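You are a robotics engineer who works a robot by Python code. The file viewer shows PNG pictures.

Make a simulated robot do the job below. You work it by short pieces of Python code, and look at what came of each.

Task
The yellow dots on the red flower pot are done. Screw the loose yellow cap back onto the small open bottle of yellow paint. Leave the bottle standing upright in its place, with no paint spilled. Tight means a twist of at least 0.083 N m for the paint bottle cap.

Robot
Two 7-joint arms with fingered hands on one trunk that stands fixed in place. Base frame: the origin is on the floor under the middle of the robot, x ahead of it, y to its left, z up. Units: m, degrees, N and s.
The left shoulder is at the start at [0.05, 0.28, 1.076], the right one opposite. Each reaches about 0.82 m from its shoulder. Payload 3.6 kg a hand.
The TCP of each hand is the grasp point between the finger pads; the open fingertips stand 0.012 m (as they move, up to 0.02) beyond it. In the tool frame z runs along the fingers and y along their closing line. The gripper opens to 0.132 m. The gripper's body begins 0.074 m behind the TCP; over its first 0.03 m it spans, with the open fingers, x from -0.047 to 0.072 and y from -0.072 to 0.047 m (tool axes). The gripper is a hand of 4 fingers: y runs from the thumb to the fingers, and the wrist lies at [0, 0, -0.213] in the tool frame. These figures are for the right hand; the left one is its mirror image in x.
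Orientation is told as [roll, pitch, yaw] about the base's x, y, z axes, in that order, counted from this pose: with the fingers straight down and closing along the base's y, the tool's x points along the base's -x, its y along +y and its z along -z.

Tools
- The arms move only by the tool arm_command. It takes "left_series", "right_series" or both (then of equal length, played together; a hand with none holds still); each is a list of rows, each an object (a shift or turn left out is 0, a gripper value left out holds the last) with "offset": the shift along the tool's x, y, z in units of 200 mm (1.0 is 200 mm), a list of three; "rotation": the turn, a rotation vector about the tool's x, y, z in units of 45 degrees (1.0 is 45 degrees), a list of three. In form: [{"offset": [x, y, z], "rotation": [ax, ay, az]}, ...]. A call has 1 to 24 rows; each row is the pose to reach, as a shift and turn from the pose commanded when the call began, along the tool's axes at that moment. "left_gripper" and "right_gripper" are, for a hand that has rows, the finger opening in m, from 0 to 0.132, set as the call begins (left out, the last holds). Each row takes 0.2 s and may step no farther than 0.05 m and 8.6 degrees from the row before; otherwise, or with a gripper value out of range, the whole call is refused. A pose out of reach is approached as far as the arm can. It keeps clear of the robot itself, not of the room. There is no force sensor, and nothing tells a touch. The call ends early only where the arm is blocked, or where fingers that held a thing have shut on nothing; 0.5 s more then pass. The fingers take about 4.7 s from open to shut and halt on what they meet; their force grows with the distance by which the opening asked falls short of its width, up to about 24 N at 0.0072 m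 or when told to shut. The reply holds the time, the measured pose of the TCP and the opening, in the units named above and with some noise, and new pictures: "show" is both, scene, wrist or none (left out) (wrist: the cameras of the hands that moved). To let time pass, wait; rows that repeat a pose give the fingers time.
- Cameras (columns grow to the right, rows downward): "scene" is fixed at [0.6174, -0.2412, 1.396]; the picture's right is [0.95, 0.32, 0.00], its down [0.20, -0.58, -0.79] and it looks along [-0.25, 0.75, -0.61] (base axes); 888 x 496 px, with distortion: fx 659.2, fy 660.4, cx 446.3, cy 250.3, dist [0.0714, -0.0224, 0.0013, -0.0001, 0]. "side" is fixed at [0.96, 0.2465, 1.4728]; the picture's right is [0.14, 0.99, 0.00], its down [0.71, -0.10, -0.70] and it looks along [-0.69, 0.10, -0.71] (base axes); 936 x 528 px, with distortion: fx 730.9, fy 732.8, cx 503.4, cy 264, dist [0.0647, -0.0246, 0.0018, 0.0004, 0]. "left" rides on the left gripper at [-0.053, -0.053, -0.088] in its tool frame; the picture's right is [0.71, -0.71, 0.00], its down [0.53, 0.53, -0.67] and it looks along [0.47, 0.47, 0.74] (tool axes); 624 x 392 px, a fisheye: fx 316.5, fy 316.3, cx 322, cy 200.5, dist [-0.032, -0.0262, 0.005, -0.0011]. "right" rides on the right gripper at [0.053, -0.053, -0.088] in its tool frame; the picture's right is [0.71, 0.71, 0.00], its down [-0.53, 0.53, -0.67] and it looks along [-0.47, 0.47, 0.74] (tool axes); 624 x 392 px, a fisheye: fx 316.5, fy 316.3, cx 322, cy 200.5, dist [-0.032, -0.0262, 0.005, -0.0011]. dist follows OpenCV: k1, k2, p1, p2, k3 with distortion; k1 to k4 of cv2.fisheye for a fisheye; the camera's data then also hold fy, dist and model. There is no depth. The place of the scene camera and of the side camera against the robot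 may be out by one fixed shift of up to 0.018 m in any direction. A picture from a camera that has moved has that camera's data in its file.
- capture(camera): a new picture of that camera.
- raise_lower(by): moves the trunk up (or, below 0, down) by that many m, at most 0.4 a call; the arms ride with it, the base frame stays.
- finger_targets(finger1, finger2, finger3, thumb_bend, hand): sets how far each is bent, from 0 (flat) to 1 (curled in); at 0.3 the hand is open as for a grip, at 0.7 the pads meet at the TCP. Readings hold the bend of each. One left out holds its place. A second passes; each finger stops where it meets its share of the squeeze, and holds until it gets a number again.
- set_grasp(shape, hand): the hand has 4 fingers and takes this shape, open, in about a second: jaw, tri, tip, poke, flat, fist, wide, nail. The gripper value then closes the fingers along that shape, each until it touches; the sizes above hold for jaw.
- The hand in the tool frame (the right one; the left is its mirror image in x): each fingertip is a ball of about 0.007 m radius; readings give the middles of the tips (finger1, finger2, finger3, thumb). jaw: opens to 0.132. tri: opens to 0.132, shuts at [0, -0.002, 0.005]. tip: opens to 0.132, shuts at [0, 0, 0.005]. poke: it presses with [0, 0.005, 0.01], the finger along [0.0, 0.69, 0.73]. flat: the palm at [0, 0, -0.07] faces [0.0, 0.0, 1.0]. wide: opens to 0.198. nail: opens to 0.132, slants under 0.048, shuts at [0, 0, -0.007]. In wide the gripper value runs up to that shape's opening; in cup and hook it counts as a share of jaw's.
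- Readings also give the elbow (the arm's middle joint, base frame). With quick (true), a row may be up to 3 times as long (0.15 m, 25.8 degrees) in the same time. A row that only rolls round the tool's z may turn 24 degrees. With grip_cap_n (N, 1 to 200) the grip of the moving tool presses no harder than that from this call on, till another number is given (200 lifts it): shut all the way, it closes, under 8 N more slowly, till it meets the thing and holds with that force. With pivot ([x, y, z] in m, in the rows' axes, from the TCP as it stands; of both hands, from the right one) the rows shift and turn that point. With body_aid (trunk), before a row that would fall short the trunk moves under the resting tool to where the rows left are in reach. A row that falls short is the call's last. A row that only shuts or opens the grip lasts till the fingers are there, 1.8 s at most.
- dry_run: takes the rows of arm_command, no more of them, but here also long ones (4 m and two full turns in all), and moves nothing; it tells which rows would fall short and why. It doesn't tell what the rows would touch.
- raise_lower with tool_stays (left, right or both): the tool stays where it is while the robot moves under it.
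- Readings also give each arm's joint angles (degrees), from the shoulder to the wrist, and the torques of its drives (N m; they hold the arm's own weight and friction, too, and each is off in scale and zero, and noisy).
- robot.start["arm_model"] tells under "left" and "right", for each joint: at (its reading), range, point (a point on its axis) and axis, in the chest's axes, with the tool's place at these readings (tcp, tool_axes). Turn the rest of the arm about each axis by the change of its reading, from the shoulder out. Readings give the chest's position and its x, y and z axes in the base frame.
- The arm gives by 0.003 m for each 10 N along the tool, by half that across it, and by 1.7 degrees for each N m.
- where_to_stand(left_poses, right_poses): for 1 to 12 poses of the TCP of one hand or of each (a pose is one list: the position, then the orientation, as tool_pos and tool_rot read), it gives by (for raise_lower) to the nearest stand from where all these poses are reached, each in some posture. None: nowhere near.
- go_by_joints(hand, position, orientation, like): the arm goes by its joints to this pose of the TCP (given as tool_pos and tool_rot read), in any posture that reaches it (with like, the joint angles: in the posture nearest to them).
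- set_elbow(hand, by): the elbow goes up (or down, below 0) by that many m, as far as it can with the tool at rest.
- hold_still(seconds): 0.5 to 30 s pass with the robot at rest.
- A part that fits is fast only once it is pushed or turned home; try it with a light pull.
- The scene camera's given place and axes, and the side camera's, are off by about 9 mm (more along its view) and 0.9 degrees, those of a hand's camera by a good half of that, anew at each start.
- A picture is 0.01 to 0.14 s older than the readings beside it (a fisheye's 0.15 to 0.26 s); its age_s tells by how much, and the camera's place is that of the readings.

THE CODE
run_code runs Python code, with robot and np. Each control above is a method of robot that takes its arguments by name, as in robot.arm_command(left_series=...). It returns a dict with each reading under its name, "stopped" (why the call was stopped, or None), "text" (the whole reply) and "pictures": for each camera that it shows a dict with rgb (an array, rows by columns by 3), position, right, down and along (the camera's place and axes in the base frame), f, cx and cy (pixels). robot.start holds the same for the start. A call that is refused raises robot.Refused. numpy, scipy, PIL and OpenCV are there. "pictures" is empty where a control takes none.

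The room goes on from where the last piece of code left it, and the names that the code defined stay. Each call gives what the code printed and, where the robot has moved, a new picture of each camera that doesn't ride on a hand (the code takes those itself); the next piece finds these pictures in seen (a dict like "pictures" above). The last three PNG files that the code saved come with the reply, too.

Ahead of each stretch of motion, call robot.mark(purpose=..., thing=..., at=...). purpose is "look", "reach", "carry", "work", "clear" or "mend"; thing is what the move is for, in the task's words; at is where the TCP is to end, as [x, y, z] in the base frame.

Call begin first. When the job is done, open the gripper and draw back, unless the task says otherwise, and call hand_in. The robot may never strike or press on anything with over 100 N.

Request:
begin()

```text
The code runs in /workdir/runs/start0.
t: 0.0
left_tool_pos: [0.335, 0.382, 1.0154]
left_tool_rot: [0.0, 0.2, 0.2]
left_opening: 0.1321
left_shape: jaw
left_bend: [0.3, 0.3, 0.3, 0.3]
left_fingertips: [[-0.0732, -0.0006, 0.0054], [0.0, 0.0731, 0.005], [0.0732, 0.0009, 0.0054], [0.0009, -0.0734, 0.0048]]
left_joint angles: [52.2, 90.1, -17.3, 122.9, -68.9, 110.4, -38.0]
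left_joint torques: [5.16, 6.46, 3.36, -1.18, 0.0, -0.02, -0.03]
left_elbow: [0.1496, 0.5733, 1.1198]
right_tool_pos: [0.4178, 0.0115, 0.9518]
right_tool_rot: [0.0, 0.1, -0.1]
right_opening: 0.1321
right_shape: jaw
right_bend: [0.3, 0.3, 0.3, 0.3]
right_fingertips: [[0.0721, 0.0004, 0.0054], [0.0007, 0.0718, 0.005], [-0.0723, -0.0001, 0.0054], [0.0004, -0.0728, 0.0054]]
right_joint angles: [87.2, 16.9, -50.5, 88.4, 82.4, -111.9, -4.9]
right_joint torques: [13.57, 4.49, 6.81, 0.24, 0.04, 0.17, -0.15]
right_elbow: [0.3685, -0.2541, 1.0641]
trunk travel left (down, up): [-0.347, 0.329]
chest position: [0.0145, 0.0008, 1.0706]
chest axes: [[0.9979, 0.0004, -0.0651], [-0.0004, 1.0, -0.0001], [0.0651, 0.0001, 0.9979]]
at 0 s; pictures: scene, side
```

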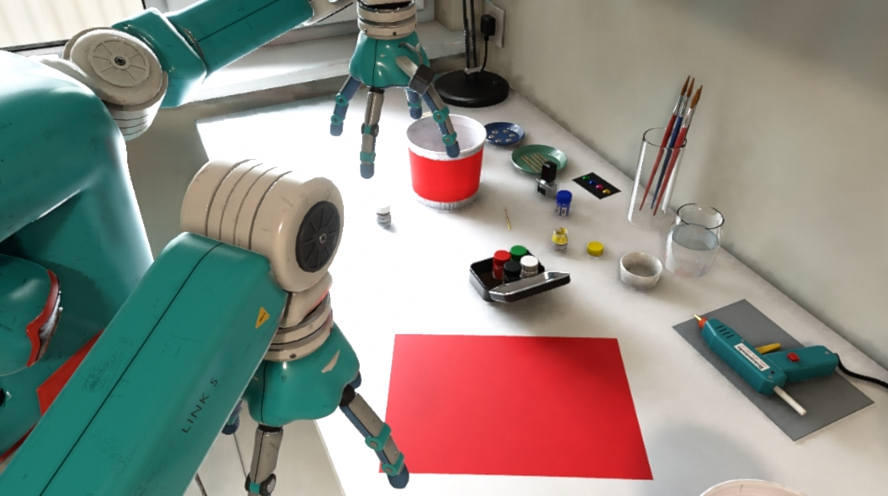

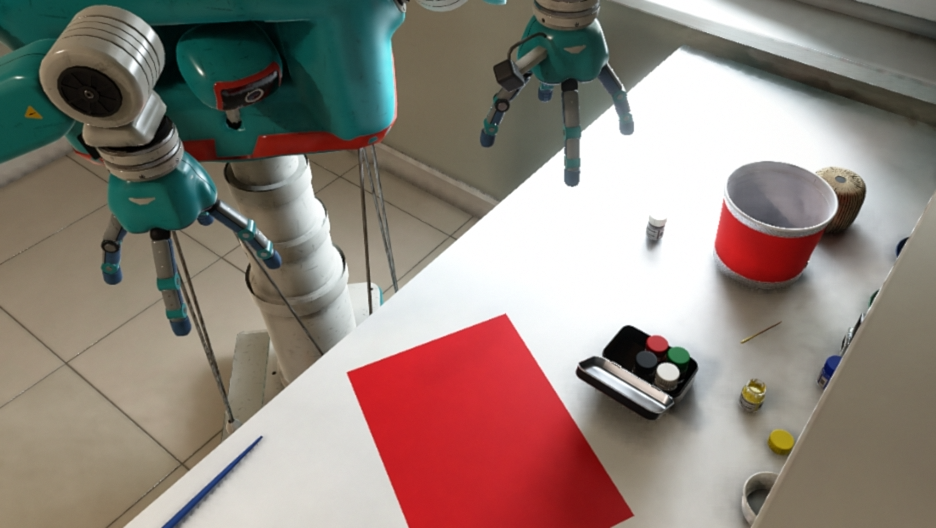

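```python
import cv2, os
from PIL import Image
print(robot.start.keys())
print(robot.start['pictures'].keys())
for k,v in robot.start['pictures'].items():
    print(k,{a:(b if a!='rgb' else b.shape) for a,b in v.items()})
print(robot.start['arm_model'])
P0=robot.start['pictures']
def crop(pic,box,scale,name):
    im=Image.fromarray(pic['rgb'] if isinstance(pic,dict) else pic).crop(box)
    im=im.resize((int(im.width*scale),int(im.height*scale)),Image.BICUBIC); im.save(name)
crop(P0['scene'],(520,180,640,280),8,'a.png')
crop(P0['side'],(715,355,835,475),8,'b.png')
```

```text
dict_keys(['stopped', 'text', 't', 'left_tool_pos', 'left_tool_rot', 'left_opening', 'left_shape', 'left_bend', 'left_fingertips', 'left_joint angles', 'left_joint torques', 'left_elbow', 'right_tool_pos', 'right_tool_rot', 'right_opening', 'right_shape', 'right_bend', 'right_fingertips', 'right_joint angles', 'right_joint torques', 'right_elbow', 'trunk travel left (down, up)', 'chest position', 'chest axes', 'pictures', 'arm_model'])
dict_keys(['scene', 'right', 'left', 'side'])
scene {'position': array([ 0.6174, -0.2412,  1.396 ]), 'right': array([0.9467, 0.3221, 0.    ]), 'down': array([ 0.1979, -0.5817, -0.789 ]), 'along': array([-0.2542,  0.7469, -0.6144]), 'f': 659.2, 'cx': 446.3, 'cy': 250.3, 'fy': 660.4, 'dist': array([ 0.0714, -0.0224,  0.0013, -0.0001,  0.    ]), 'model': 'radial', 'age_s': 0.044, 'rgb': (496, 888, 3)}
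right {'position': array([ 0.3658, -0.0403,  1.0394]), 'right': array([-7.070e-01,  7.072e-01,  6.000e-04]), 'down': array([0.5263, 0.5257, 0.6683]), 'along': array([ 0.4723,  0.4727, -0.7439]), 'f': 316.5, 'cx': 322.0, 'cy': 200.5, 'fy': 316.3, 'dist': array([-0.032 , -0.0262,  0.005 , -0.0011]), 'model': 'fisheye', 'age_s': 0.224, 'rgb': (392, 624, 3)}
left {'position': array([0.3897, 0.3278, 1.1032]), 'right': array([-0.708 , -0.7062,  0.001 ]), 'down': array([-0.5246,  0.5267,  0.6689]), 'along': array([-0.4729,  0.473 , -0.7434]), 'f': 316.5, 'cx': 322.0, 'cy': 200.5, 'fy': 316.3, 'dist': array([-0.032 , -0.0262,  0.005 , -0.0011]), 'model': 'fisheye', 'age_s': 0.188, 'rgb': (392, 624, 3)}
side {'position': array([0.96  , 0.2465, 1.4728]), 'right': array([0.1433, 0.9897, 0.    ]), 'down': array([ 0.7064, -0.1023, -0.7004]), 'along': array([-0.6932,  0.1004, -0.7137]), 'f': 730.9, 'cx': 503.4, 'cy': 264.0, 'fy': 732.8, 'dist': array([ 0.0647, -0.0246,  0.0018,  0.0004,  0.    ]), 'model': 'radial', 'age_s': 0.031, 'rgb': (528, 936, 3)}
{'left': {'at': [52.24, 90.06, -17.31, 122.86, -68.86, 110.37, -37.96], 'range': [[-66.0, 170.0], [-23.0, 147.0], [-147.0, 147.0], [2.0, 144.0], [-164.0, 164.0], [-115.0, 115.0], [-172.0, 172.0]], 'point': [[0.019, 0.2145, 0.0015], [0.0349, 0.2802, 0.0089], [0.0566, 0.3707, 0.0193], [0.1311, 0.5743, 0.0588], [0.2005, 0.5258, 0.1054], [0.3089, 0.3811, 0.1807], [0.3125, 0.3811, 0.1259]], 'axis': [[0.0003, -0.9553, -0.2956], [0.6117, -0.2337, 0.7558], [-0.2327, -0.9663, -0.1104], [0.5398, -0.0339, -0.8411], [-0.5533, 0.7388, -0.3848], [0.7864, 0.6156, 0.0512], [-0.065, 0.0, 0.9979]], 'slides': [False, False, False, False, False, False, False], 'tcp': [0.3227, 0.3811, -0.0317], 'tool_axes': [[-0.9979, -0.0005, -0.065], [-0.0005, 1.0, 0.0],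 [0.065, 0.0, -0.9979]]}, 'right': {'at': [87.2, 16.89, -50.5, 88.41, 82.41, -111.93, -4.9], 'range': [[-66.0, 170.0], [-23.0, 147.0], [-147.0, 147.0], [2.0, 144.0], [-164.0, 164.0], [-115.0, 115.0], [-172.0, 172.0]], 'point': [[0.019, -0.2146, 0.0014], [0.039, -0.277, 0.0197], [0.1325, -0.2779, 0.0153], [0.3515, -0.253, 0.016], [0.3856, -0.1688, 0.0491], [0.3962, 0.0122, 0.1231], [0.3998, 0.0122, 0.0682]], 'axis': [[-0.0003, -0.9554, 0.2955], [-0.048, -0.2951, -0.9543], [0.9988, -0.0095, -0.0473], [0.0402, -0.3801, 0.9241], [0.0544, 0.9243, 0.3778], [0.9943, -0.085, 0.0648], [0.065, -0.0001, -0.9979]], 'slides': [False, False, False, False, False, False, False], 'tcp': [0.4101, 0.0122, -0.0893], 'tool_axes': [[-0.9979, -0.0004, -0.065], [-0.0004, 1.0, -0.0001], [0.065, -0.0001, -0.9979]]}}
at 0 s; pictures: a.png, b.png
```

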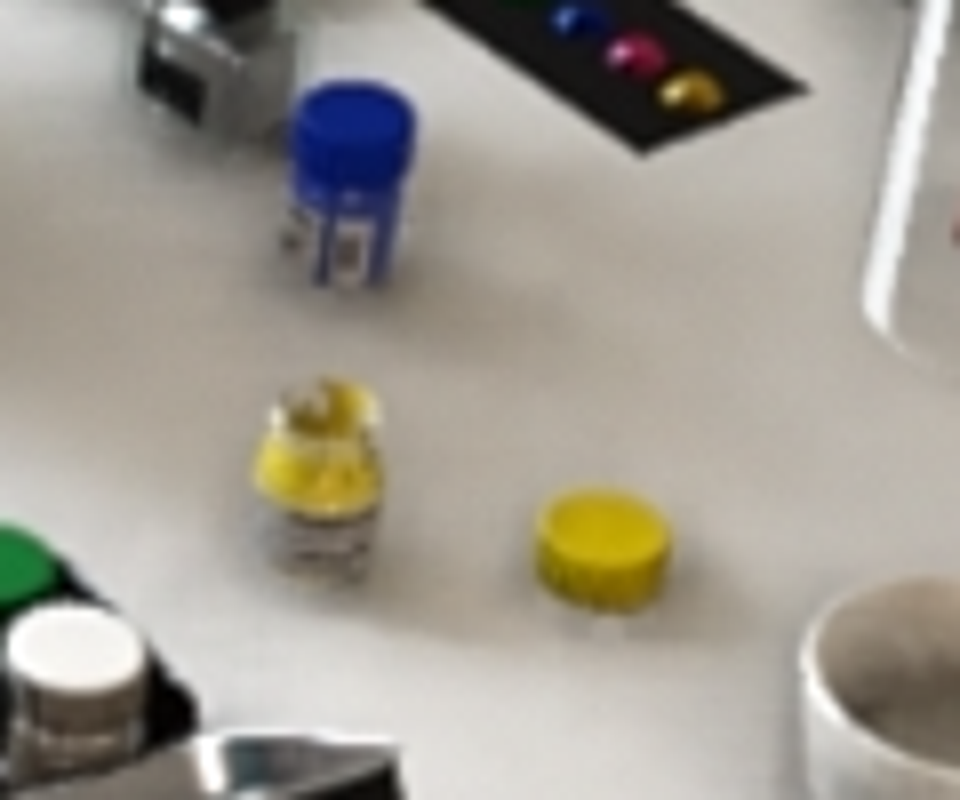

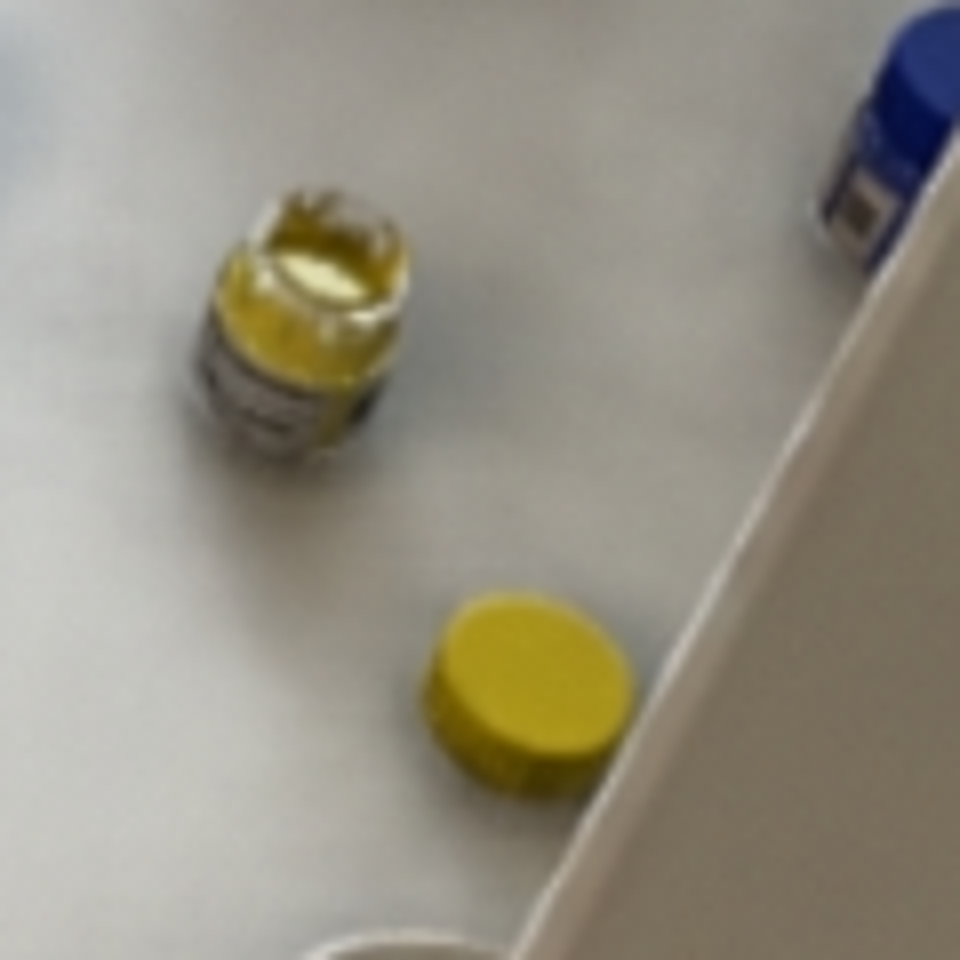

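```python
def K(p): return np.array([[p['f'],0,p['cx']],[0,p['fy'],p['cy']],[0,0,1.]])
def Rc(p): return np.array([p['right'],p['down'],p['along']],float)
def ray(p,uv):
    a=np.array([[uv]],float)
    if p['model']=='fisheye': n=cv2.fisheye.undistortPoints(a,K(p),np.array(p['dist'],float))[0,0]
    else: n=cv2.undistortPoints(a,K(p),np.array(p['dist'],float))[0,0]
    d=Rc(p).T@np.array([n[0],n[1],1]); return np.array(p['position'],float),d/np.linalg.norm(d)
def proj(p,X):
    X=np.atleast_2d(np.array(X,float)); c=(X-p['position'])@Rc(p).T
    if p['model']=='fisheye': uv=cv2.fisheye.projectPoints(c[None],np.zeros(3),np.zeros(3),K(p),np.array(p['dist'],float))[0][0]
    else: uv=cv2.projectPoints(c,np.zeros(3),np.zeros(3),K(p),np.array(p['dist'],float))[0][:,0]
    return uv
def tri(obs):
    A=np.zeros((3,3));b=np.zeros(3);rs=[]
    for p,uv in obs:
        o,d=ray(p,uv);M=np.eye(3)-np.outer(d,d);A+=M;b+=M@o;rs.append((o,M))
    X=np.linalg.solve(A,b);return X,[round(float(np.linalg.norm(M@(X-o))),4) for o,M in rs]
def onz(p,uv,z):
    o,d=ray(p,uv);return o+d*(z-o[2])/d[2]
np.set_printoptions(precision=4,suppress=True)
S,D=P0['scene'],P0['side']
pts={'cap':((520+604/8,180+527/8),(715+537/8,355+674/8)),
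'mouth':((520+326/8,180+408/8),(715+333/8,355+255/8)),
'paperA':((395.5,334),(347,372.5)),'paperB':((616.5,338),(506,314)),'paperC':((653,479),(634,516)),
'white':((383.5,207),(657.5,218)),'red':((501.5,255),(657,343)),'green':((518.5,250),(678,354.5)),'wh':((529.5,260.5),(668,371.5))}
for k,(a,b) in pts.items(): print(k,*tri([(S,a),(D,b)]))
print('paperA-B',*tri([(S,(395.5,334)),(D,(506,314))]))
print('paperB-C',*tri([(S,(616.5,338)),(D,(634,516))]))
crop(P0['left'],(0,0,624,392),2,'a.png');crop(P0['right'],(0,0,624,392),2,'b.png');crop(S,(400,50,800,350),3,'c.png')
```

```text
cap [0.5758 0.6105 0.7637] [0.0027, 0.0027]
mouth [0.5213 0.598  0.7876] [0.0033, 0.0033]
paperA [0.4627 0.1674 0.9019] [0.0528, 0.0528]
paperB [0.5931 0.2749 0.9666] [0.0569, 0.0569]
paperC [0.6607 0.3843 0.6598] [0.0848, 0.0848]
white [0.2345 0.5694 0.789 ] [0.0024, 0.0024]
red [0.4511 0.5035 0.7936] [0.0027, 0.0027]
green [0.4719 0.5219 0.7949] [0.0025, 0.0025]
wh [0.4929 0.5036 0.7942] [0.0026, 0.0026]
paperA-B [0.3485 0.3392 0.7542] [0.0026, 0.0026]
paperB-C [0.6331 0.4305 0.7522] [0.0032, 0.0032]
at 0 s; pictures: a.png, b.png, c.png
```

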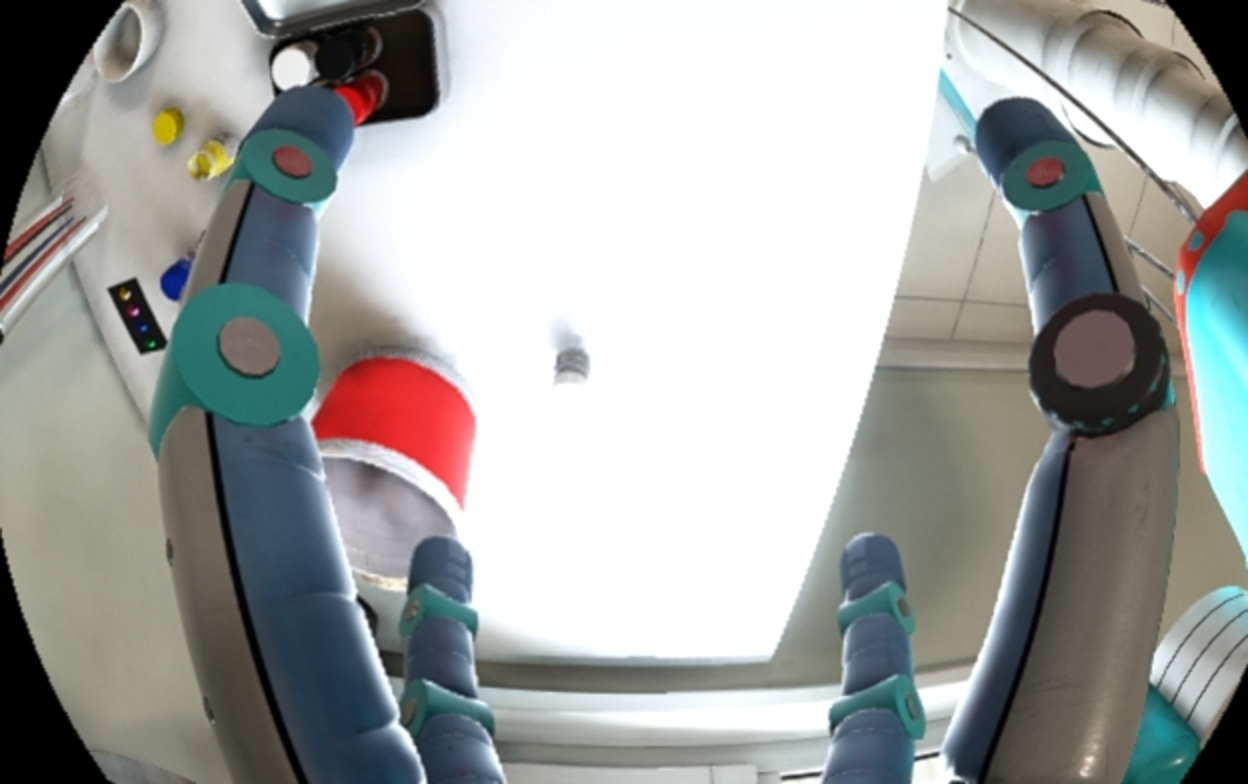

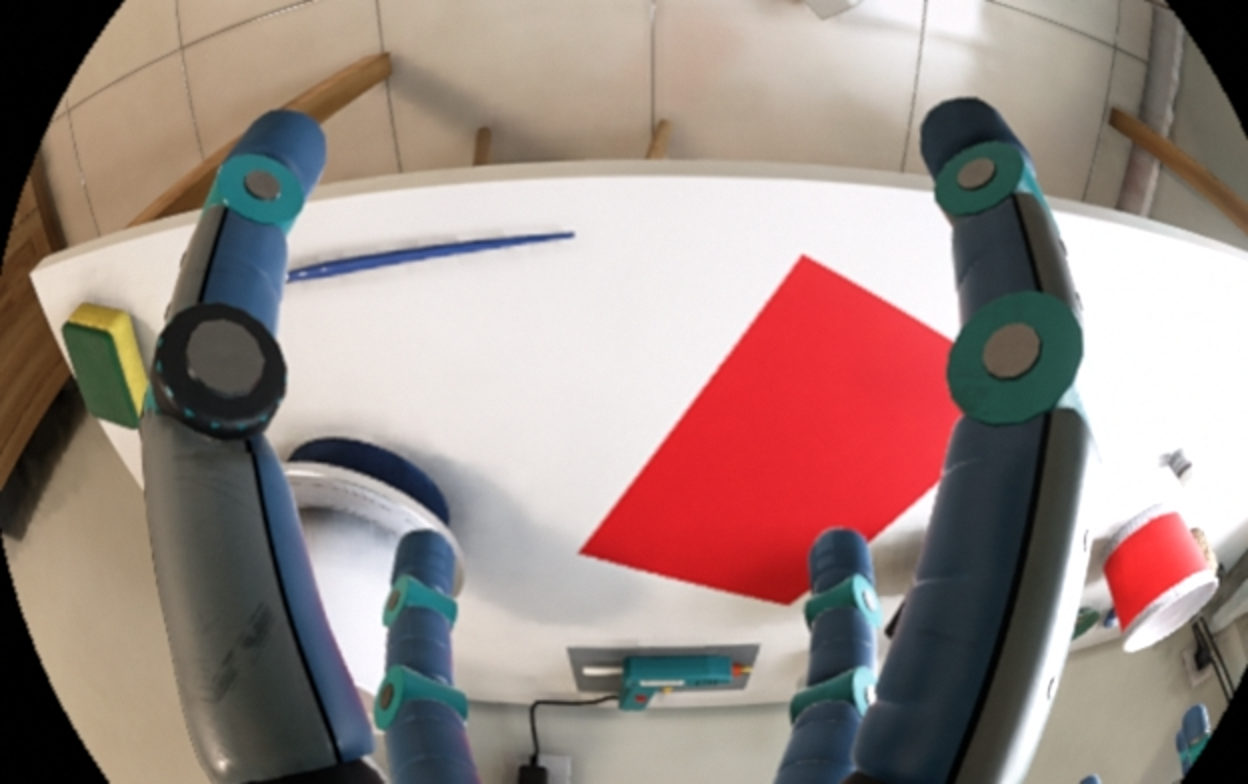

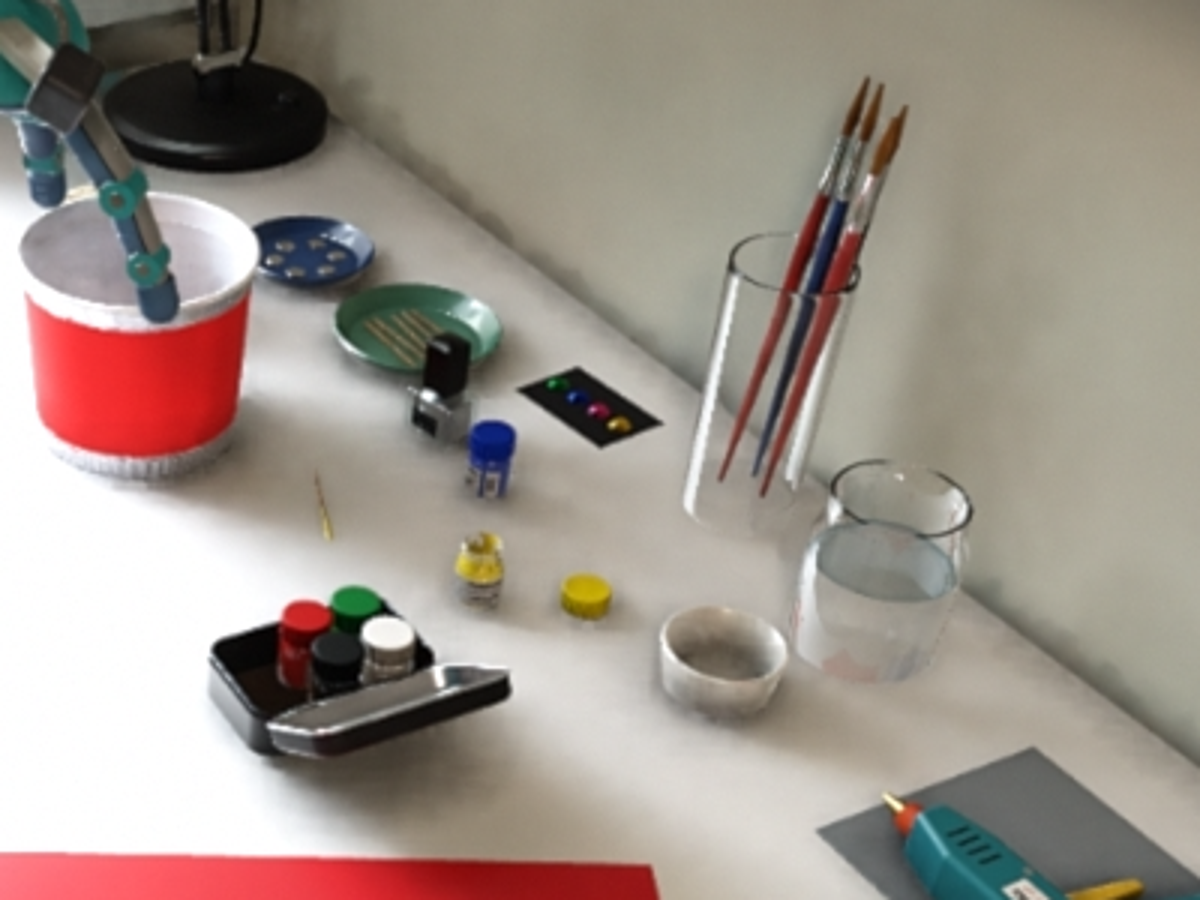

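```python
zt=0.753
def sc(x,y): return (400+x/3,50+y/3)
for k,uv in {'brushglass base':sc(745,510),'jar base':sc(865,645),'bowl base':sc(720,685),'blue base':sc(488,490),'polish':sc(440,430),'pot':sc(140,440),'wall1':sc(335,120),'wall2':sc(960,590),'wall3':sc(1200,770),'bottle base':sc(479,595)}.items():
    print(k,onz(S,uv,zt))
for z in (0.88,0.9,0.92,0.95,0.98,1.0): print(z,'glass top',onz(S,sc(793,262),z),'brush tips',onz(S,sc(868,78),z),onz(S,sc(905,105),z))
w1=onz(S,sc(335,120),zt);w3=onz(S,sc(1200,770),zt);t=(w3-w1)/np.linalg.norm(w3-w1);n=np.array([t[1],-t[0],0]);print('wall dir',t,n)
for z in (1.0,1.1,1.15,1.2,1.25,1.3,1.35,1.4):
    a=onz(D,(935,195),z);b=onz(D,(751,527),z);print(z,a,b,(a-w1)@n,(b-w1)@n, proj(S,[a,b]).round().tolist())
print('cap from wall',(np.array([.576,.61,zt])-w1)@n, 'cam from wall',(D['position']-w1)@n)
print('edge',onz(D,(125,527),zt),onz(D,(681,47),zt))
print(robot.where_to_stand(left_poses=[[.576,.61,.76,0,0,0],[.521,.598,.785,0,0,0]]))
print(robot.where_to_stand(right_poses=[[.521,.598,.77,0,-70,60]]))
r=robot.capture(camera='left');print(r.keys());print(r['text'])
```

```text
brushglass base [0.6453 0.7278 0.753 ]
jar base [0.7137 0.6254 0.753 ]
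bowl base [0.6478 0.5695 0.753 ]
blue base [0.5063 0.7015 0.753 ]
polish [0.4675 0.7542 0.753 ]
pot [0.3022 0.6869 0.753 ]
wall1 [0.3008 1.1544 0.753 ]
wall2 [0.758  0.6891 0.753 ]
wall3 [0.8641 0.5793 0.753 ]
bottle base [0.5204 0.6034 0.753 ]
0.88 glass top [0.6417 0.7804 0.88  ] brush tips [0.6665 1.0419 0.88  ] [0.6898 1.0067 0.88  ]
0.9 glass top [0.6407 0.7408 0.9   ] brush tips [0.6646 0.9922 0.9   ] [0.687  0.9583 0.9   ]
0.92 glass top [0.6398 0.7012 0.92  ] brush tips [0.6627 0.9424 0.92  ] [0.6842 0.91   0.92  ]
0.95 glass top [0.6384 0.6418 0.95  ] brush tips [0.6598 0.8678 0.95  ] [0.68   0.8374 0.95  ]
0.98 glass top [0.637  0.5824 0.98  ] brush tips [0.657  0.7932 0.98  ] [0.6758 0.7649 0.98  ]
1.0 glass top [0.636  0.5428 1.    ] brush tips [0.6551 0.7435 1.    ] [0.673  0.7165 1.    ]
wall dir [ 0.6998 -0.7143  0.    ] [-0.7143 -0.6998  0.    ]
1.0 [0.4673 0.7444 1.    ] [0.7652 0.4405 1.    ] 0.16795944587272366 0.1678449987073047 [[561.0, 61.0], [783.0, 199.0]]
1.1 [0.5715 0.6391 1.1   ] [0.8064 0.3995 1.1   ] 0.16721510120013644 0.16712486028797877 [[635.0, 25.0], [872.0, 138.0]]
1.15 [0.6236 0.5864 1.15  ] [0.827 0.379 1.15 ] 0.1668429288638429 0.16676479107831574 [[684.0, 0.0], [929.0, 99.0]]
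1.2 [0.6757 0.5338 1.2   ] [0.8476 0.3585 1.2   ] 0.16647075652754928 0.16640472186865274 [[746.0, -30.0], [999.0, 51.0]]
1.25 [0.7278 0.4811 1.25  ] [0.8682 0.3379 1.25  ] 0.1660985841912557 0.1660446526589897 [[827.0, -70.0], [1085.0, -8.0]]
1.3 [0.7799 0.4285 1.3   ] [0.8888 0.3174 1.3   ] 0.16572641185496215 0.16568458344932682 [[936.0, -123.0], [1192.0, -83.0]]
1.35 [0.832  0.3758 1.35  ] [0.9094 0.2969 1.35  ] 0.16535423951866848 0.1653245142396638 [[1088.0, -197.0], [1322.0, -175.0]]
1.4 [0.8841 0.3232 1.4   ] [0.93   0.2764 1.4   ] 0.16498206718237496 0.16496444503000085 [[1300.0, -297.0], [1461.0, -280.0]]
cap from wall 0.18437044717736686 cam from wall 0.16444018426073154
edge [ 0.5711 -0.0814  0.753 ] [-0.2682  0.7696  0.753 ]
{'stopped': None, 'text': 'by: None', 'by': None, 'pictures': {}}
{'stopped': None, 'text': 'by: None', 'by': None, 'pictures': {}}
dict_keys(['stopped', 'text', 'taken', 'pictures'])
taken
at 0 s; pictures: scene, side
```

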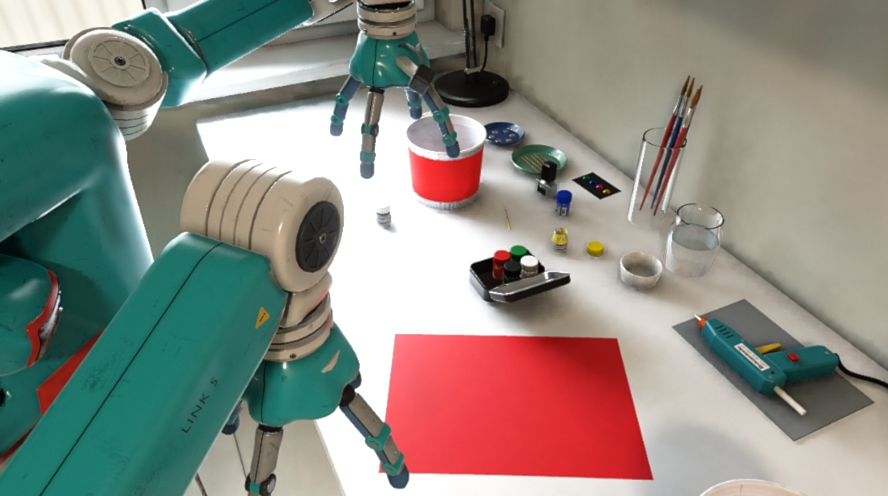

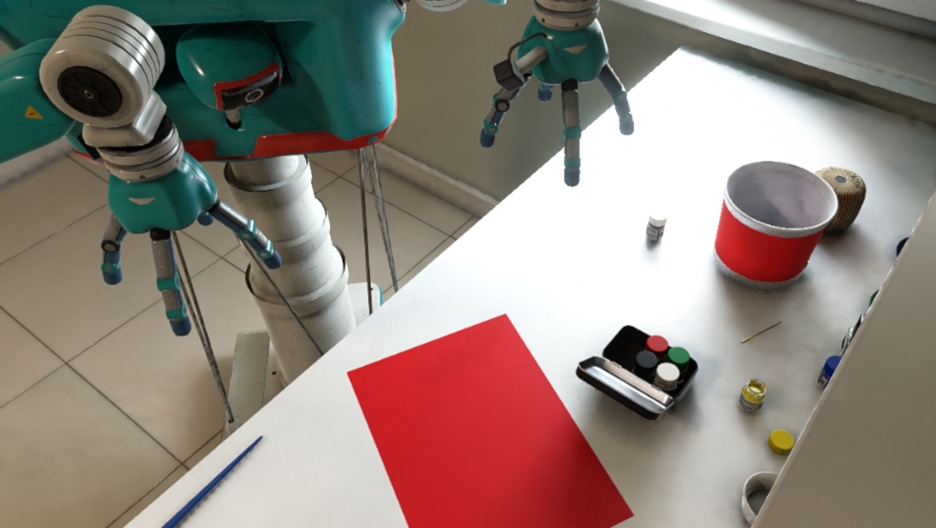

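```python
from scipy.spatial.transform import Rotation as Rot
from scipy.optimize import least_squares
R0=np.diag([-1.,1,-1])
def rpy2R(r): return Rot.from_euler('xyz',r,degrees=True).as_matrix()@R0
def R2rpy(R): return Rot.from_matrix(R@R0.T).as_euler('xyz',degrees=True)
def rv(v): return Rot.from_rotvec(np.radians(np.array(v,float))).as_matrix()
AM=robot.start['arm_model']
def fk(h,q,rd,full=False):
    m=AM[h];R=np.eye(3);t=np.zeros(3);pts=[]
    for i in range(7):
        a=np.array(m['axis'][i]);a=a/np.linalg.norm(a);p=np.array(m['point'][i]);pts.append(R@p+t)
        Ri=rv(a*(q[i]-m['at'][i]));t=R@(p-Ri@p)+t;R=R@Ri
    C=np.array(rd['chest axes']).T;c=np.array(rd['chest position'])
    P=C@(R@np.array(m['tcp'])+t)+c;RT=C@R@np.array(m['tool_axes']).T
    if full: return P,RT,[C@p+c for p in pts]
    return P,RT
st=robot.start
for h in('left','right'):
    P,RT,pp=fk(h,st[h+'_joint angles'],st,True);print(P,R2rpy(RT),np.array(pp))
def ik(h,P,R,q0,rd,w=2e-5):
    lo,hi=np.array(AM[h]['range']).T;q0=np.clip(q0,lo+.1,hi-.1)
    def f(q):
        p,r=fk(h,q,rd);return np.r_[p-P,0.2*Rot.from_matrix(r@R.T).as_rotvec(),w*np.radians(q-q0)*20]
    s=least_squares(f,q0,bounds=(lo,hi));return s.x,np.linalg.norm(s.fun[:6])
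capP=np.array([.576,.61,.76]);u=np.array([.526,.33,0]);u/=np.linalg.norm(u);ax=np.cross(u,[0,0,1])
for tl in (0,3,5,8,10,15):
    R=rv(ax*tl)@R0
    print(tl,R[:,2],robot.where_to_stand(left_poses=[list(capP)+list(R2rpy(R))])['text'],*ik('left',capP,R,np.array(st['left_joint angles']),st))
print(robot.where_to_stand(left_poses=[[.521,.598,.785,0,0,0]])['text'],ik('left',np.array([.521,.598,.785]),R0,np.array(st['left_joint angles']),st))
```

```text
[0.3341 0.3823 1.0178] [0.0868 0.0125 0.0301] [[0.0335 0.2153 1.0708]
 [0.0498 0.281  1.0772]
 [0.072  0.3715 1.0862]
 [0.1487 0.5752 1.1208]
 [0.221  0.5267 1.1627]
 [0.3342 0.382  1.2307]
 [0.3342 0.3821 1.1757]]
[0.4181 0.0132 0.9548] [ 0.017  -0.0052  0.0237] [[ 0.0336 -0.2138  1.0708]
 [ 0.0548 -0.2762  1.0877]
 [ 0.1478 -0.2771  1.0773]
 [ 0.3664 -0.2521  1.0637]
 [ 0.4026 -0.1679  1.0945]
 [ 0.418   0.0131  1.1677]
 [ 0.418   0.0131  1.1126]]
0 [ 0.  0. -1.] by: None [  71.1446   50.1967  -82.6103   11.1036  -72.7141   74.3044 -116.6261] 0.01752832143717971
3 [ 0.0443  0.0278 -0.9986] by: None [  70.7257   50.108   -79.6976   11.1093  -75.5814   73.0096 -116.5001] 0.01001820227758464
5 [ 0.0738  0.0463 -0.9962] by: None [  70.0881   49.9653  -74.1998   11.1213  -80.8779   72.474  -116.3439] 0.0050286915611737265
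8 [ 0.1179  0.074  -0.9903] by: -0.2 [  63.6114   53.4342  -49.359    23.1466 -104.1736   74.0632 -109.8894] 1.9430093589866416e-05
10 [ 0.1471  0.0923 -0.9848] by: -0.2 [  60.0941   56.6978  -48.1096   32.1455 -105.2435   72.9735 -104.8856] 1.0029987890455038e-05
15 [ 0.2192  0.1375 -0.9659] by: -0.2 [  54.4071   61.3891  -46.3262   45.3729 -107.9354   69.1226  -96.8917] 5.0587826081111275e-06
by: -0.1 (array([  54.784 ,   64.9475,  -44.0937,   47.2808, -101.2274,   86.3065,
        -99.6073]), np.float64(5.171569129466094e-06))
at 0 s; pictures: scene, side
```

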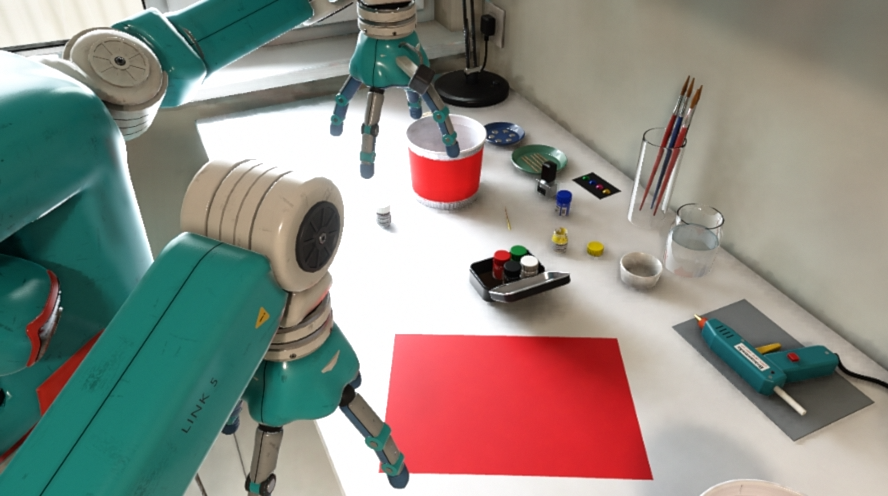

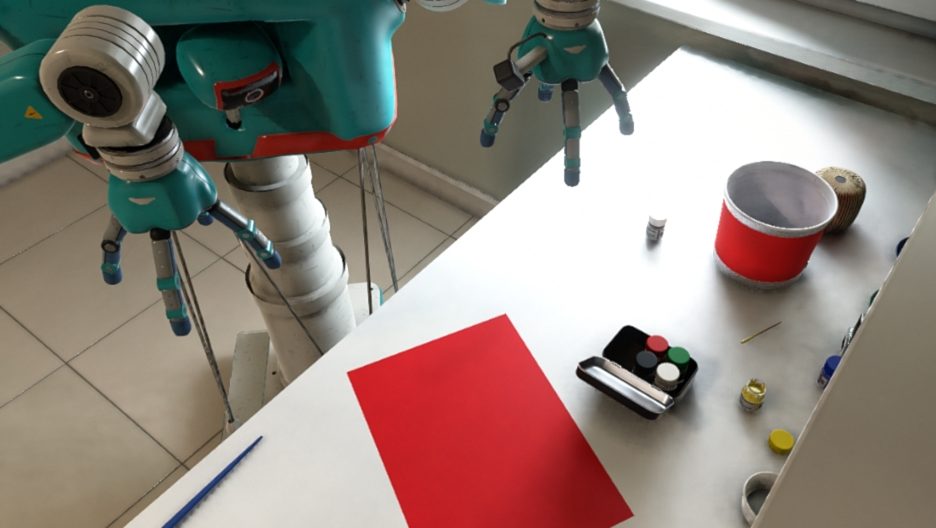

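```python
L0,Rr0=P0['left'],P0['right']
print('cap via left',onz(L0,(165/2,127/2),0.764),'mouth',onz(L0,(200/2,166/2),0.7876),'white',onz(L0,(292/2,67/2),0.794))
print('paper via right',onz(Rr0,(803/2,254/2),zt),'via side',onz(D,(347,372.5),zt),'|',onz(Rr0,(579/2,552/2),zt),onz(S,(653,479),zt),'|',onz(Rr0,(789/2,605/2),zt),onz(S,(616.5,338),zt))
cmd={h:[np.array(st[h+'_tool_pos']),rpy2R(st[h+'_tool_rot'])] for h in('left','right')}
def row(h,P,R):
    p,r=cmd[h];return {'offset':(r.T@(np.array(P)-p)/0.2).tolist(),'rotation':(np.degrees(Rot.from_matrix(r.T@R).as_rotvec())/45).tolist()}
for tl in (0,5,8,10,15):
  for yaw in (0,32):
    R=rv(ax*tl)@rv([0,0,yaw])@R0
    print(tl,yaw,robot.dry_run(left_series=[row('left',capP+[-.03,-.02,.1],R),row('left',capP,R)])['text'])
print(robot.dry_run(left_series=[row('left',[.521,.598,.785],R0)])['text'])
def overlay(p,pts,box,scale,name,col=(255,0,255)):
    im=Image.fromarray(p['rgb']).crop(box);im=np.array(im.resize((int(im.width*scale),int(im.height*scale)),Image.BICUBIC))
    for uv in proj(p,pts):
        cv2.circle(im,(int(round((uv[0]+.5-box[0])*scale)),int(round((uv[1]+.5-box[1])*scale))),2,col,-1)
    Image.fromarray(im).save(name)
tips=np.vstack([np.array(st[h+'_fingertips'])@cmd[h][1].T+cmd[h][0] for h in cmd])
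overlay(S,tips,(200,50,550,496),2.5,'a.png');overlay(D,tips,(50,50,700,360),2,'b.png');overlay(L0,tips[:4],(0,0,624,392),2,'c.png')
```

```text
cap via left [0.5788 0.5955 0.764 ] mouth [0.5244 0.5843 0.7876] white [0.4944 0.4874 0.794 ]
paper via right [0.416  0.1274 0.753 ] via side [0.4139 0.1359 0.753 ] | [0.6992 0.2197 0.753 ] [0.6944 0.2305 0.753 ] | [0.6331 0.4186 0.753 ] [0.6307 0.4326 0.753 ]
0 0 left hand would fall short: row 2 (row 2: the arm is stretched; short by 0.052 m and 0.0 degrees; the last pose is in reach with the trunk moved by -0.1 m; with body_aid the robot looks for a place from which the rows are in reach)
left fingertips at the last pose, as now bent (base frame): [[0.65, 0.608, 0.757], [0.577, 0.681, 0.757], [0.504, 0.609, 0.757], [0.577, 0.535, 0.757]]
0 32 left hand would fall short: row 2 (row 2: the arm is stretched; short by 0.052 m and 0.0 degrees; the last pose is in reach with the trunk moved by -0.1 m; with body_aid the robot looks for a place from which the rows are in reach)
left fingertips at the last pose, as now bent (base frame): [[0.639, 0.647, 0.757], [0.538, 0.671, 0.757], [0.515, 0.57, 0.757], [0.615, 0.546, 0.757]]
5 0 left hand would fall short: row 2 (row 2: the arm is stretched; short by 0.009 m and 0.0 degrees; the last pose is in reach with the trunk moved by -0.05 m; with body_aid the robot looks for a place from which the rows are in reach)
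left fingertips at the last pose, as now bent (base frame): [[0.65, 0.608, 0.763], [0.577, 0.682, 0.76], [0.505, 0.609, 0.751], [0.577, 0.536, 0.754]]
5 32 left hand would fall short: row 2 (row 2: the arm is stretched; short by 0.012 m and 0.0 degrees; the last pose is in reach with the trunk moved by -0.05 m; with body_aid the robot looks for a place from which the rows are in reach)
left fingertips at the last pose, as now bent (base frame): [[0.639, 0.647, 0.764], [0.539, 0.671, 0.757], [0.516, 0.57, 0.751], [0.616, 0.547, 0.757]]
8 0 every row is in reach
left fingertips at the last pose, as now bent (base frame): [[0.65, 0.608, 0.766], [0.577, 0.682, 0.763], [0.505, 0.609, 0.748], [0.578, 0.536, 0.752]]
8 32 every row is in reach
left fingertips at the last pose, as now bent (base frame): [[0.639, 0.647, 0.768], [0.539, 0.671, 0.757], [0.516, 0.571, 0.747], [0.616, 0.547, 0.757]]
10 0 every row is in reach
left fingertips at the last pose, as now bent (base frame): [[0.65, 0.608, 0.768], [0.577, 0.682, 0.764], [0.506, 0.61, 0.746], [0.578, 0.536, 0.75]]
10 32 every row is in reach
left fingertips at the last pose, as now bent (base frame): [[0.639, 0.647, 0.77], [0.539, 0.671, 0.757], [0.517, 0.571, 0.744], [0.616, 0.547, 0.757]]
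15 0 every row is in reach
left fingertips at the last pose, as now bent (base frame): [[0.649, 0.608, 0.774], [0.577, 0.681, 0.767], [0.507, 0.611, 0.741], [0.579, 0.537, 0.747]]
15 32 every row is in reach
left fingertips at the last pose, as now bent (base frame): [[0.638, 0.646, 0.776], [0.54, 0.671, 0.757], [0.518, 0.572, 0.738], [0.617, 0.547, 0.757]]
every row is in reach
left fingertips at the last pose, as now bent (base frame): [[0.595, 0.596, 0.782], [0.522, 0.67, 0.782], [0.449, 0.597, 0.782], [0.522, 0.524, 0.782]]
at 0 s; pictures: scene, side, a.png, b.png, c.png
```

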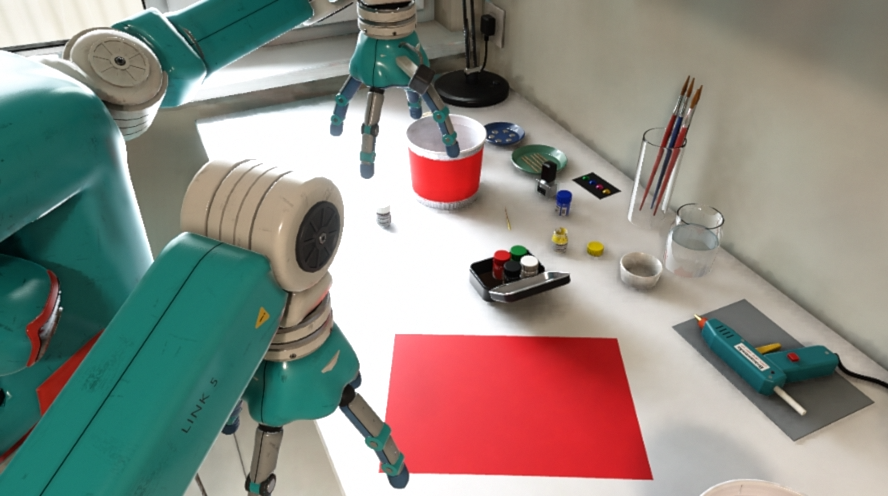

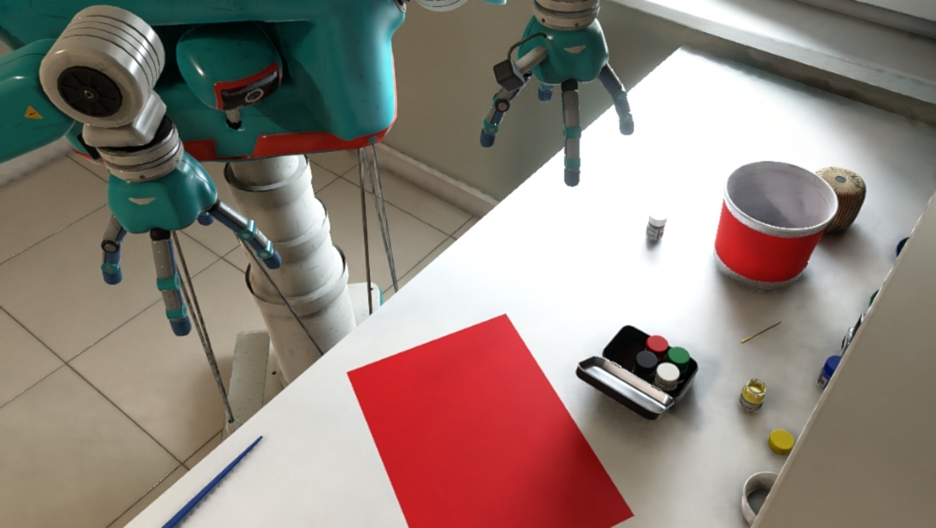

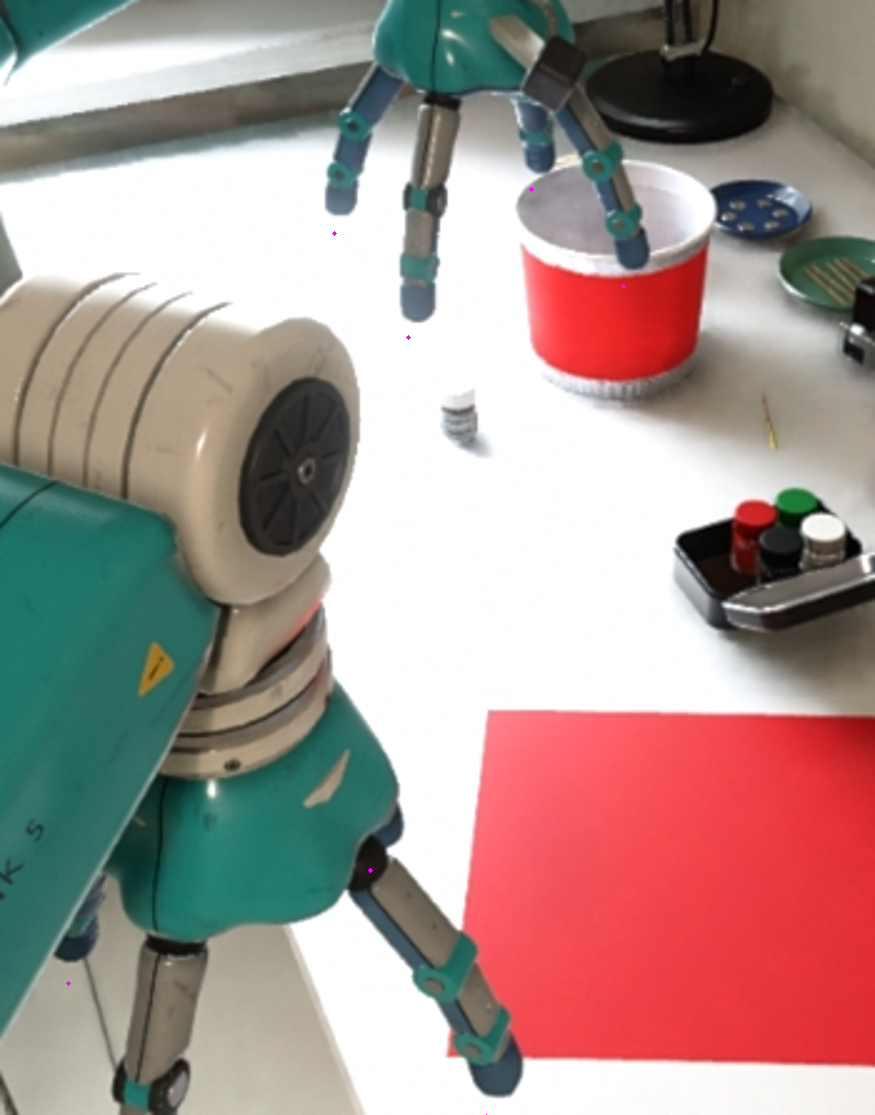

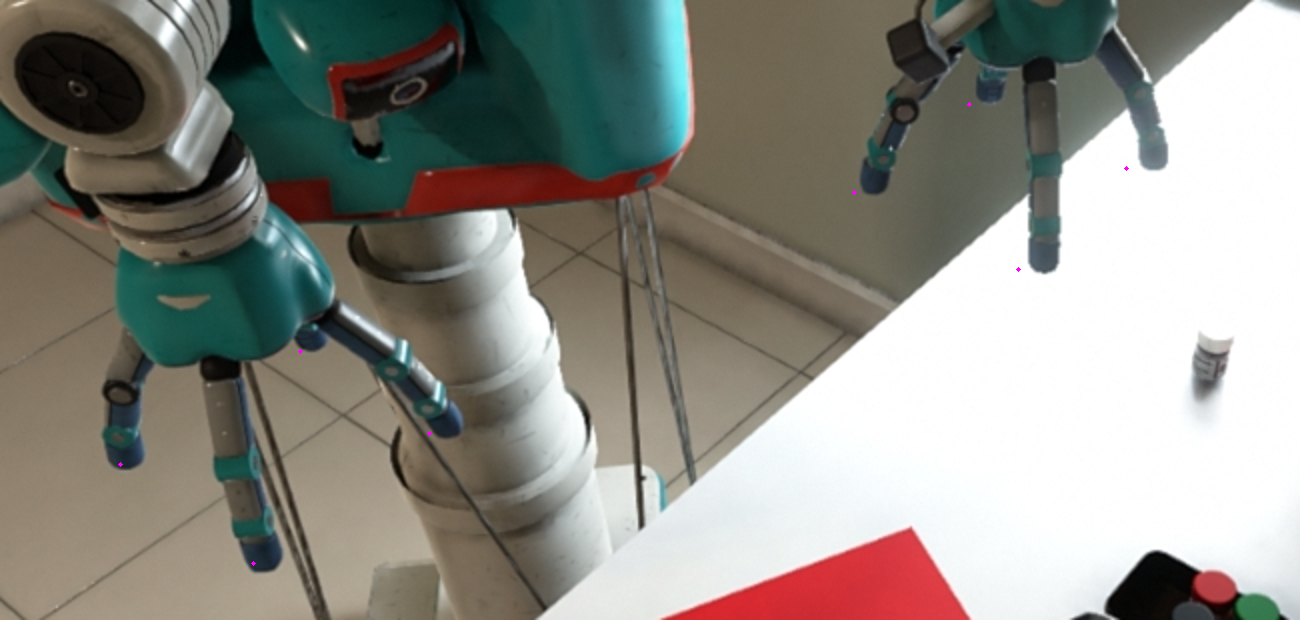

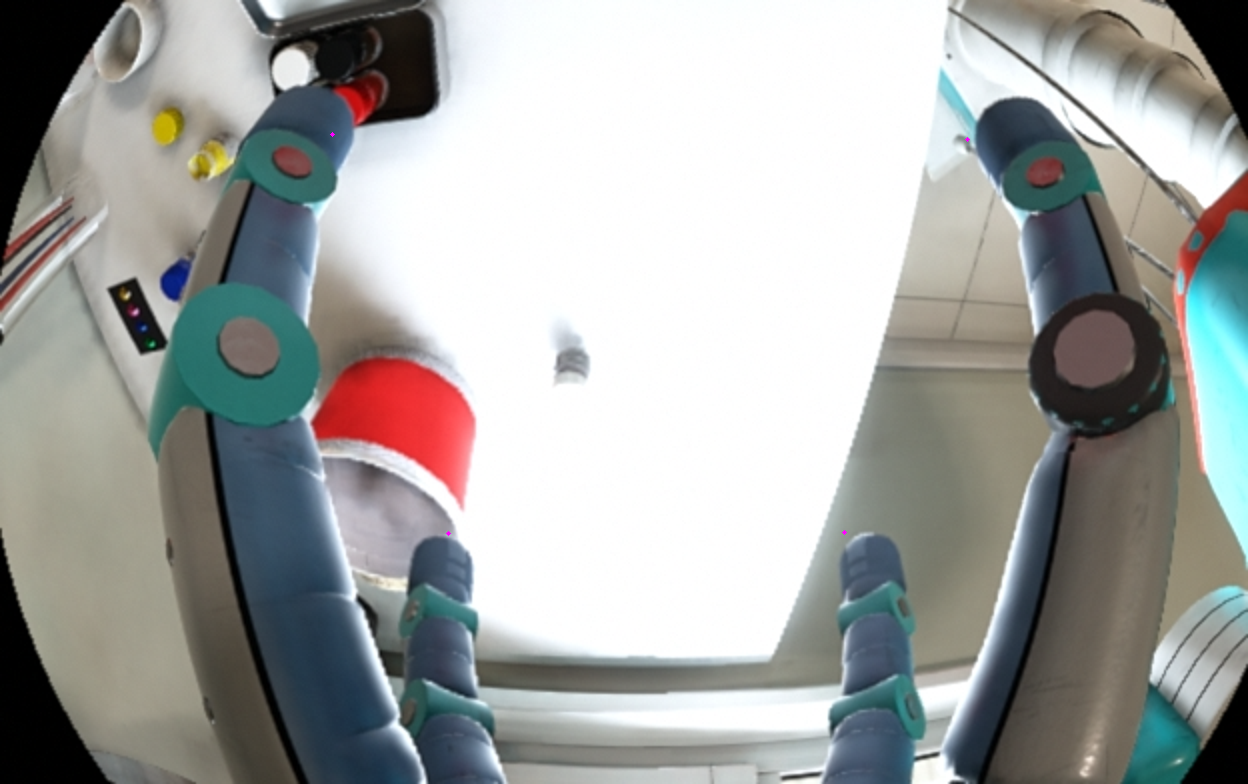

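```python
for z in (0.75,0.8,0.85,0.9):
    c=onz(D,(385,140),z);print('chest corner',c,c[:2]@[.712,.702])
LOG=[]
def show(r,hs=('left',)):
    print('t',r['t'],'stopped',r['stopped'])
    for h in hs:
        for k in('tool_pos','tool_rot','opening','bend','fingertips','joint angles','joint torques','elbow'): print(' ',h,k,r[h+'_'+k])
def snap(cam,n=1):
    ps=[robot.capture(camera=cam)['pictures'][cam] for i in range(n)]
    p=dict(ps[-1]);p['rgb']=np.mean([q['rgb'] for q in ps],0).round().astype(np.uint8)
    p['all_pos']=np.array([q['position'] for q in ps])
    for k in('position','right','down','along'):p[k]=np.mean([q[k] for q in ps],0)
    return p
V={}
V['L0']=snap('left',6);V['R0']=snap('right',6);V['S0']=snap('scene',6);V['D0']=snap('side',6)
print(V['L0']['all_pos'])
c=onz(D,(385,140),0.9)
if c[:2]@[.712,.702]<0.45:
    robot.mark(purpose='reach',thing='yellow cap',at=[0.335,0.382,0.915])
    r=robot.raise_lower(by=-0.1);LOG.append(r);show(r,('left','right'));print(r['chest position'],r['chest axes'])
```

```text
chest corner [-0.0544  0.1952  0.75  ] 0.09833746826717046
chest corner [0.0158 0.1988 0.8   ] 0.15078804461836234
chest corner [0.086  0.2023 0.85  ] 0.20323862096955408
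chest corner [0.1561 0.2059 0.9   ] 0.2556891973207461
[[0.3897 0.3278 1.1032]
 [0.3897 0.3278 1.1032]
 [0.3897 0.3278 1.1032]
 [0.3897 0.3278 1.1032]
 [0.3897 0.3278 1.1032]
 [0.3897 0.3278 1.1032]]
t 1.8 stopped None
  left tool_pos [0.3355, 0.3814, 0.9157]
  left tool_rot [0.0, 0.3, 0.1]
  left opening 0.1321
  left bend [0.3, 0.3, 0.3, 0.3]
  left fingertips [[-0.0732, -0.0006, 0.0054], [0.0, 0.0731, 0.005], [0.0732, 0.0009, 0.0054], [0.0009, -0.0734, 0.0048]]
  left joint angles [49.0, 92.6, -8.6, 125.2, -66.5, 110.6, -36.9]
  left joint torques [4.19, 6.86, 3.14, -1.37, -0.08, -0.05, -0.03]
  left elbow [0.1522, 0.5791, 1.0166]
  right tool_pos [0.4182, 0.012, 0.8531]
  right tool_rot [0.0, 0.2, -0.1]
  right opening 0.1321
  right bend [0.3, 0.3, 0.3, 0.3]
  right fingertips [[0.0721, 0.0004, 0.0054], [0.0007, 0.0718, 0.005], [-0.0723, -0.0001, 0.0054], [0.0004, -0.0728, 0.0054]]
  right joint angles [89.3, 16.7, -47.5, 92.2, 81.4, -115.4, -1.5]
  right joint torques [13.07, 3.66, 6.63, -0.15, -0.02, 0.3, -0.22]
  right elbow [0.3814, -0.251, 0.9456]
[0.0305, 0.0005, 0.9686] [[0.9901, 0.0003, -0.1406], [-0.0003, 1.0, -0.0002], [0.1406, 0.0002, 0.9901]]
at 2 s; pictures: scene, side
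```

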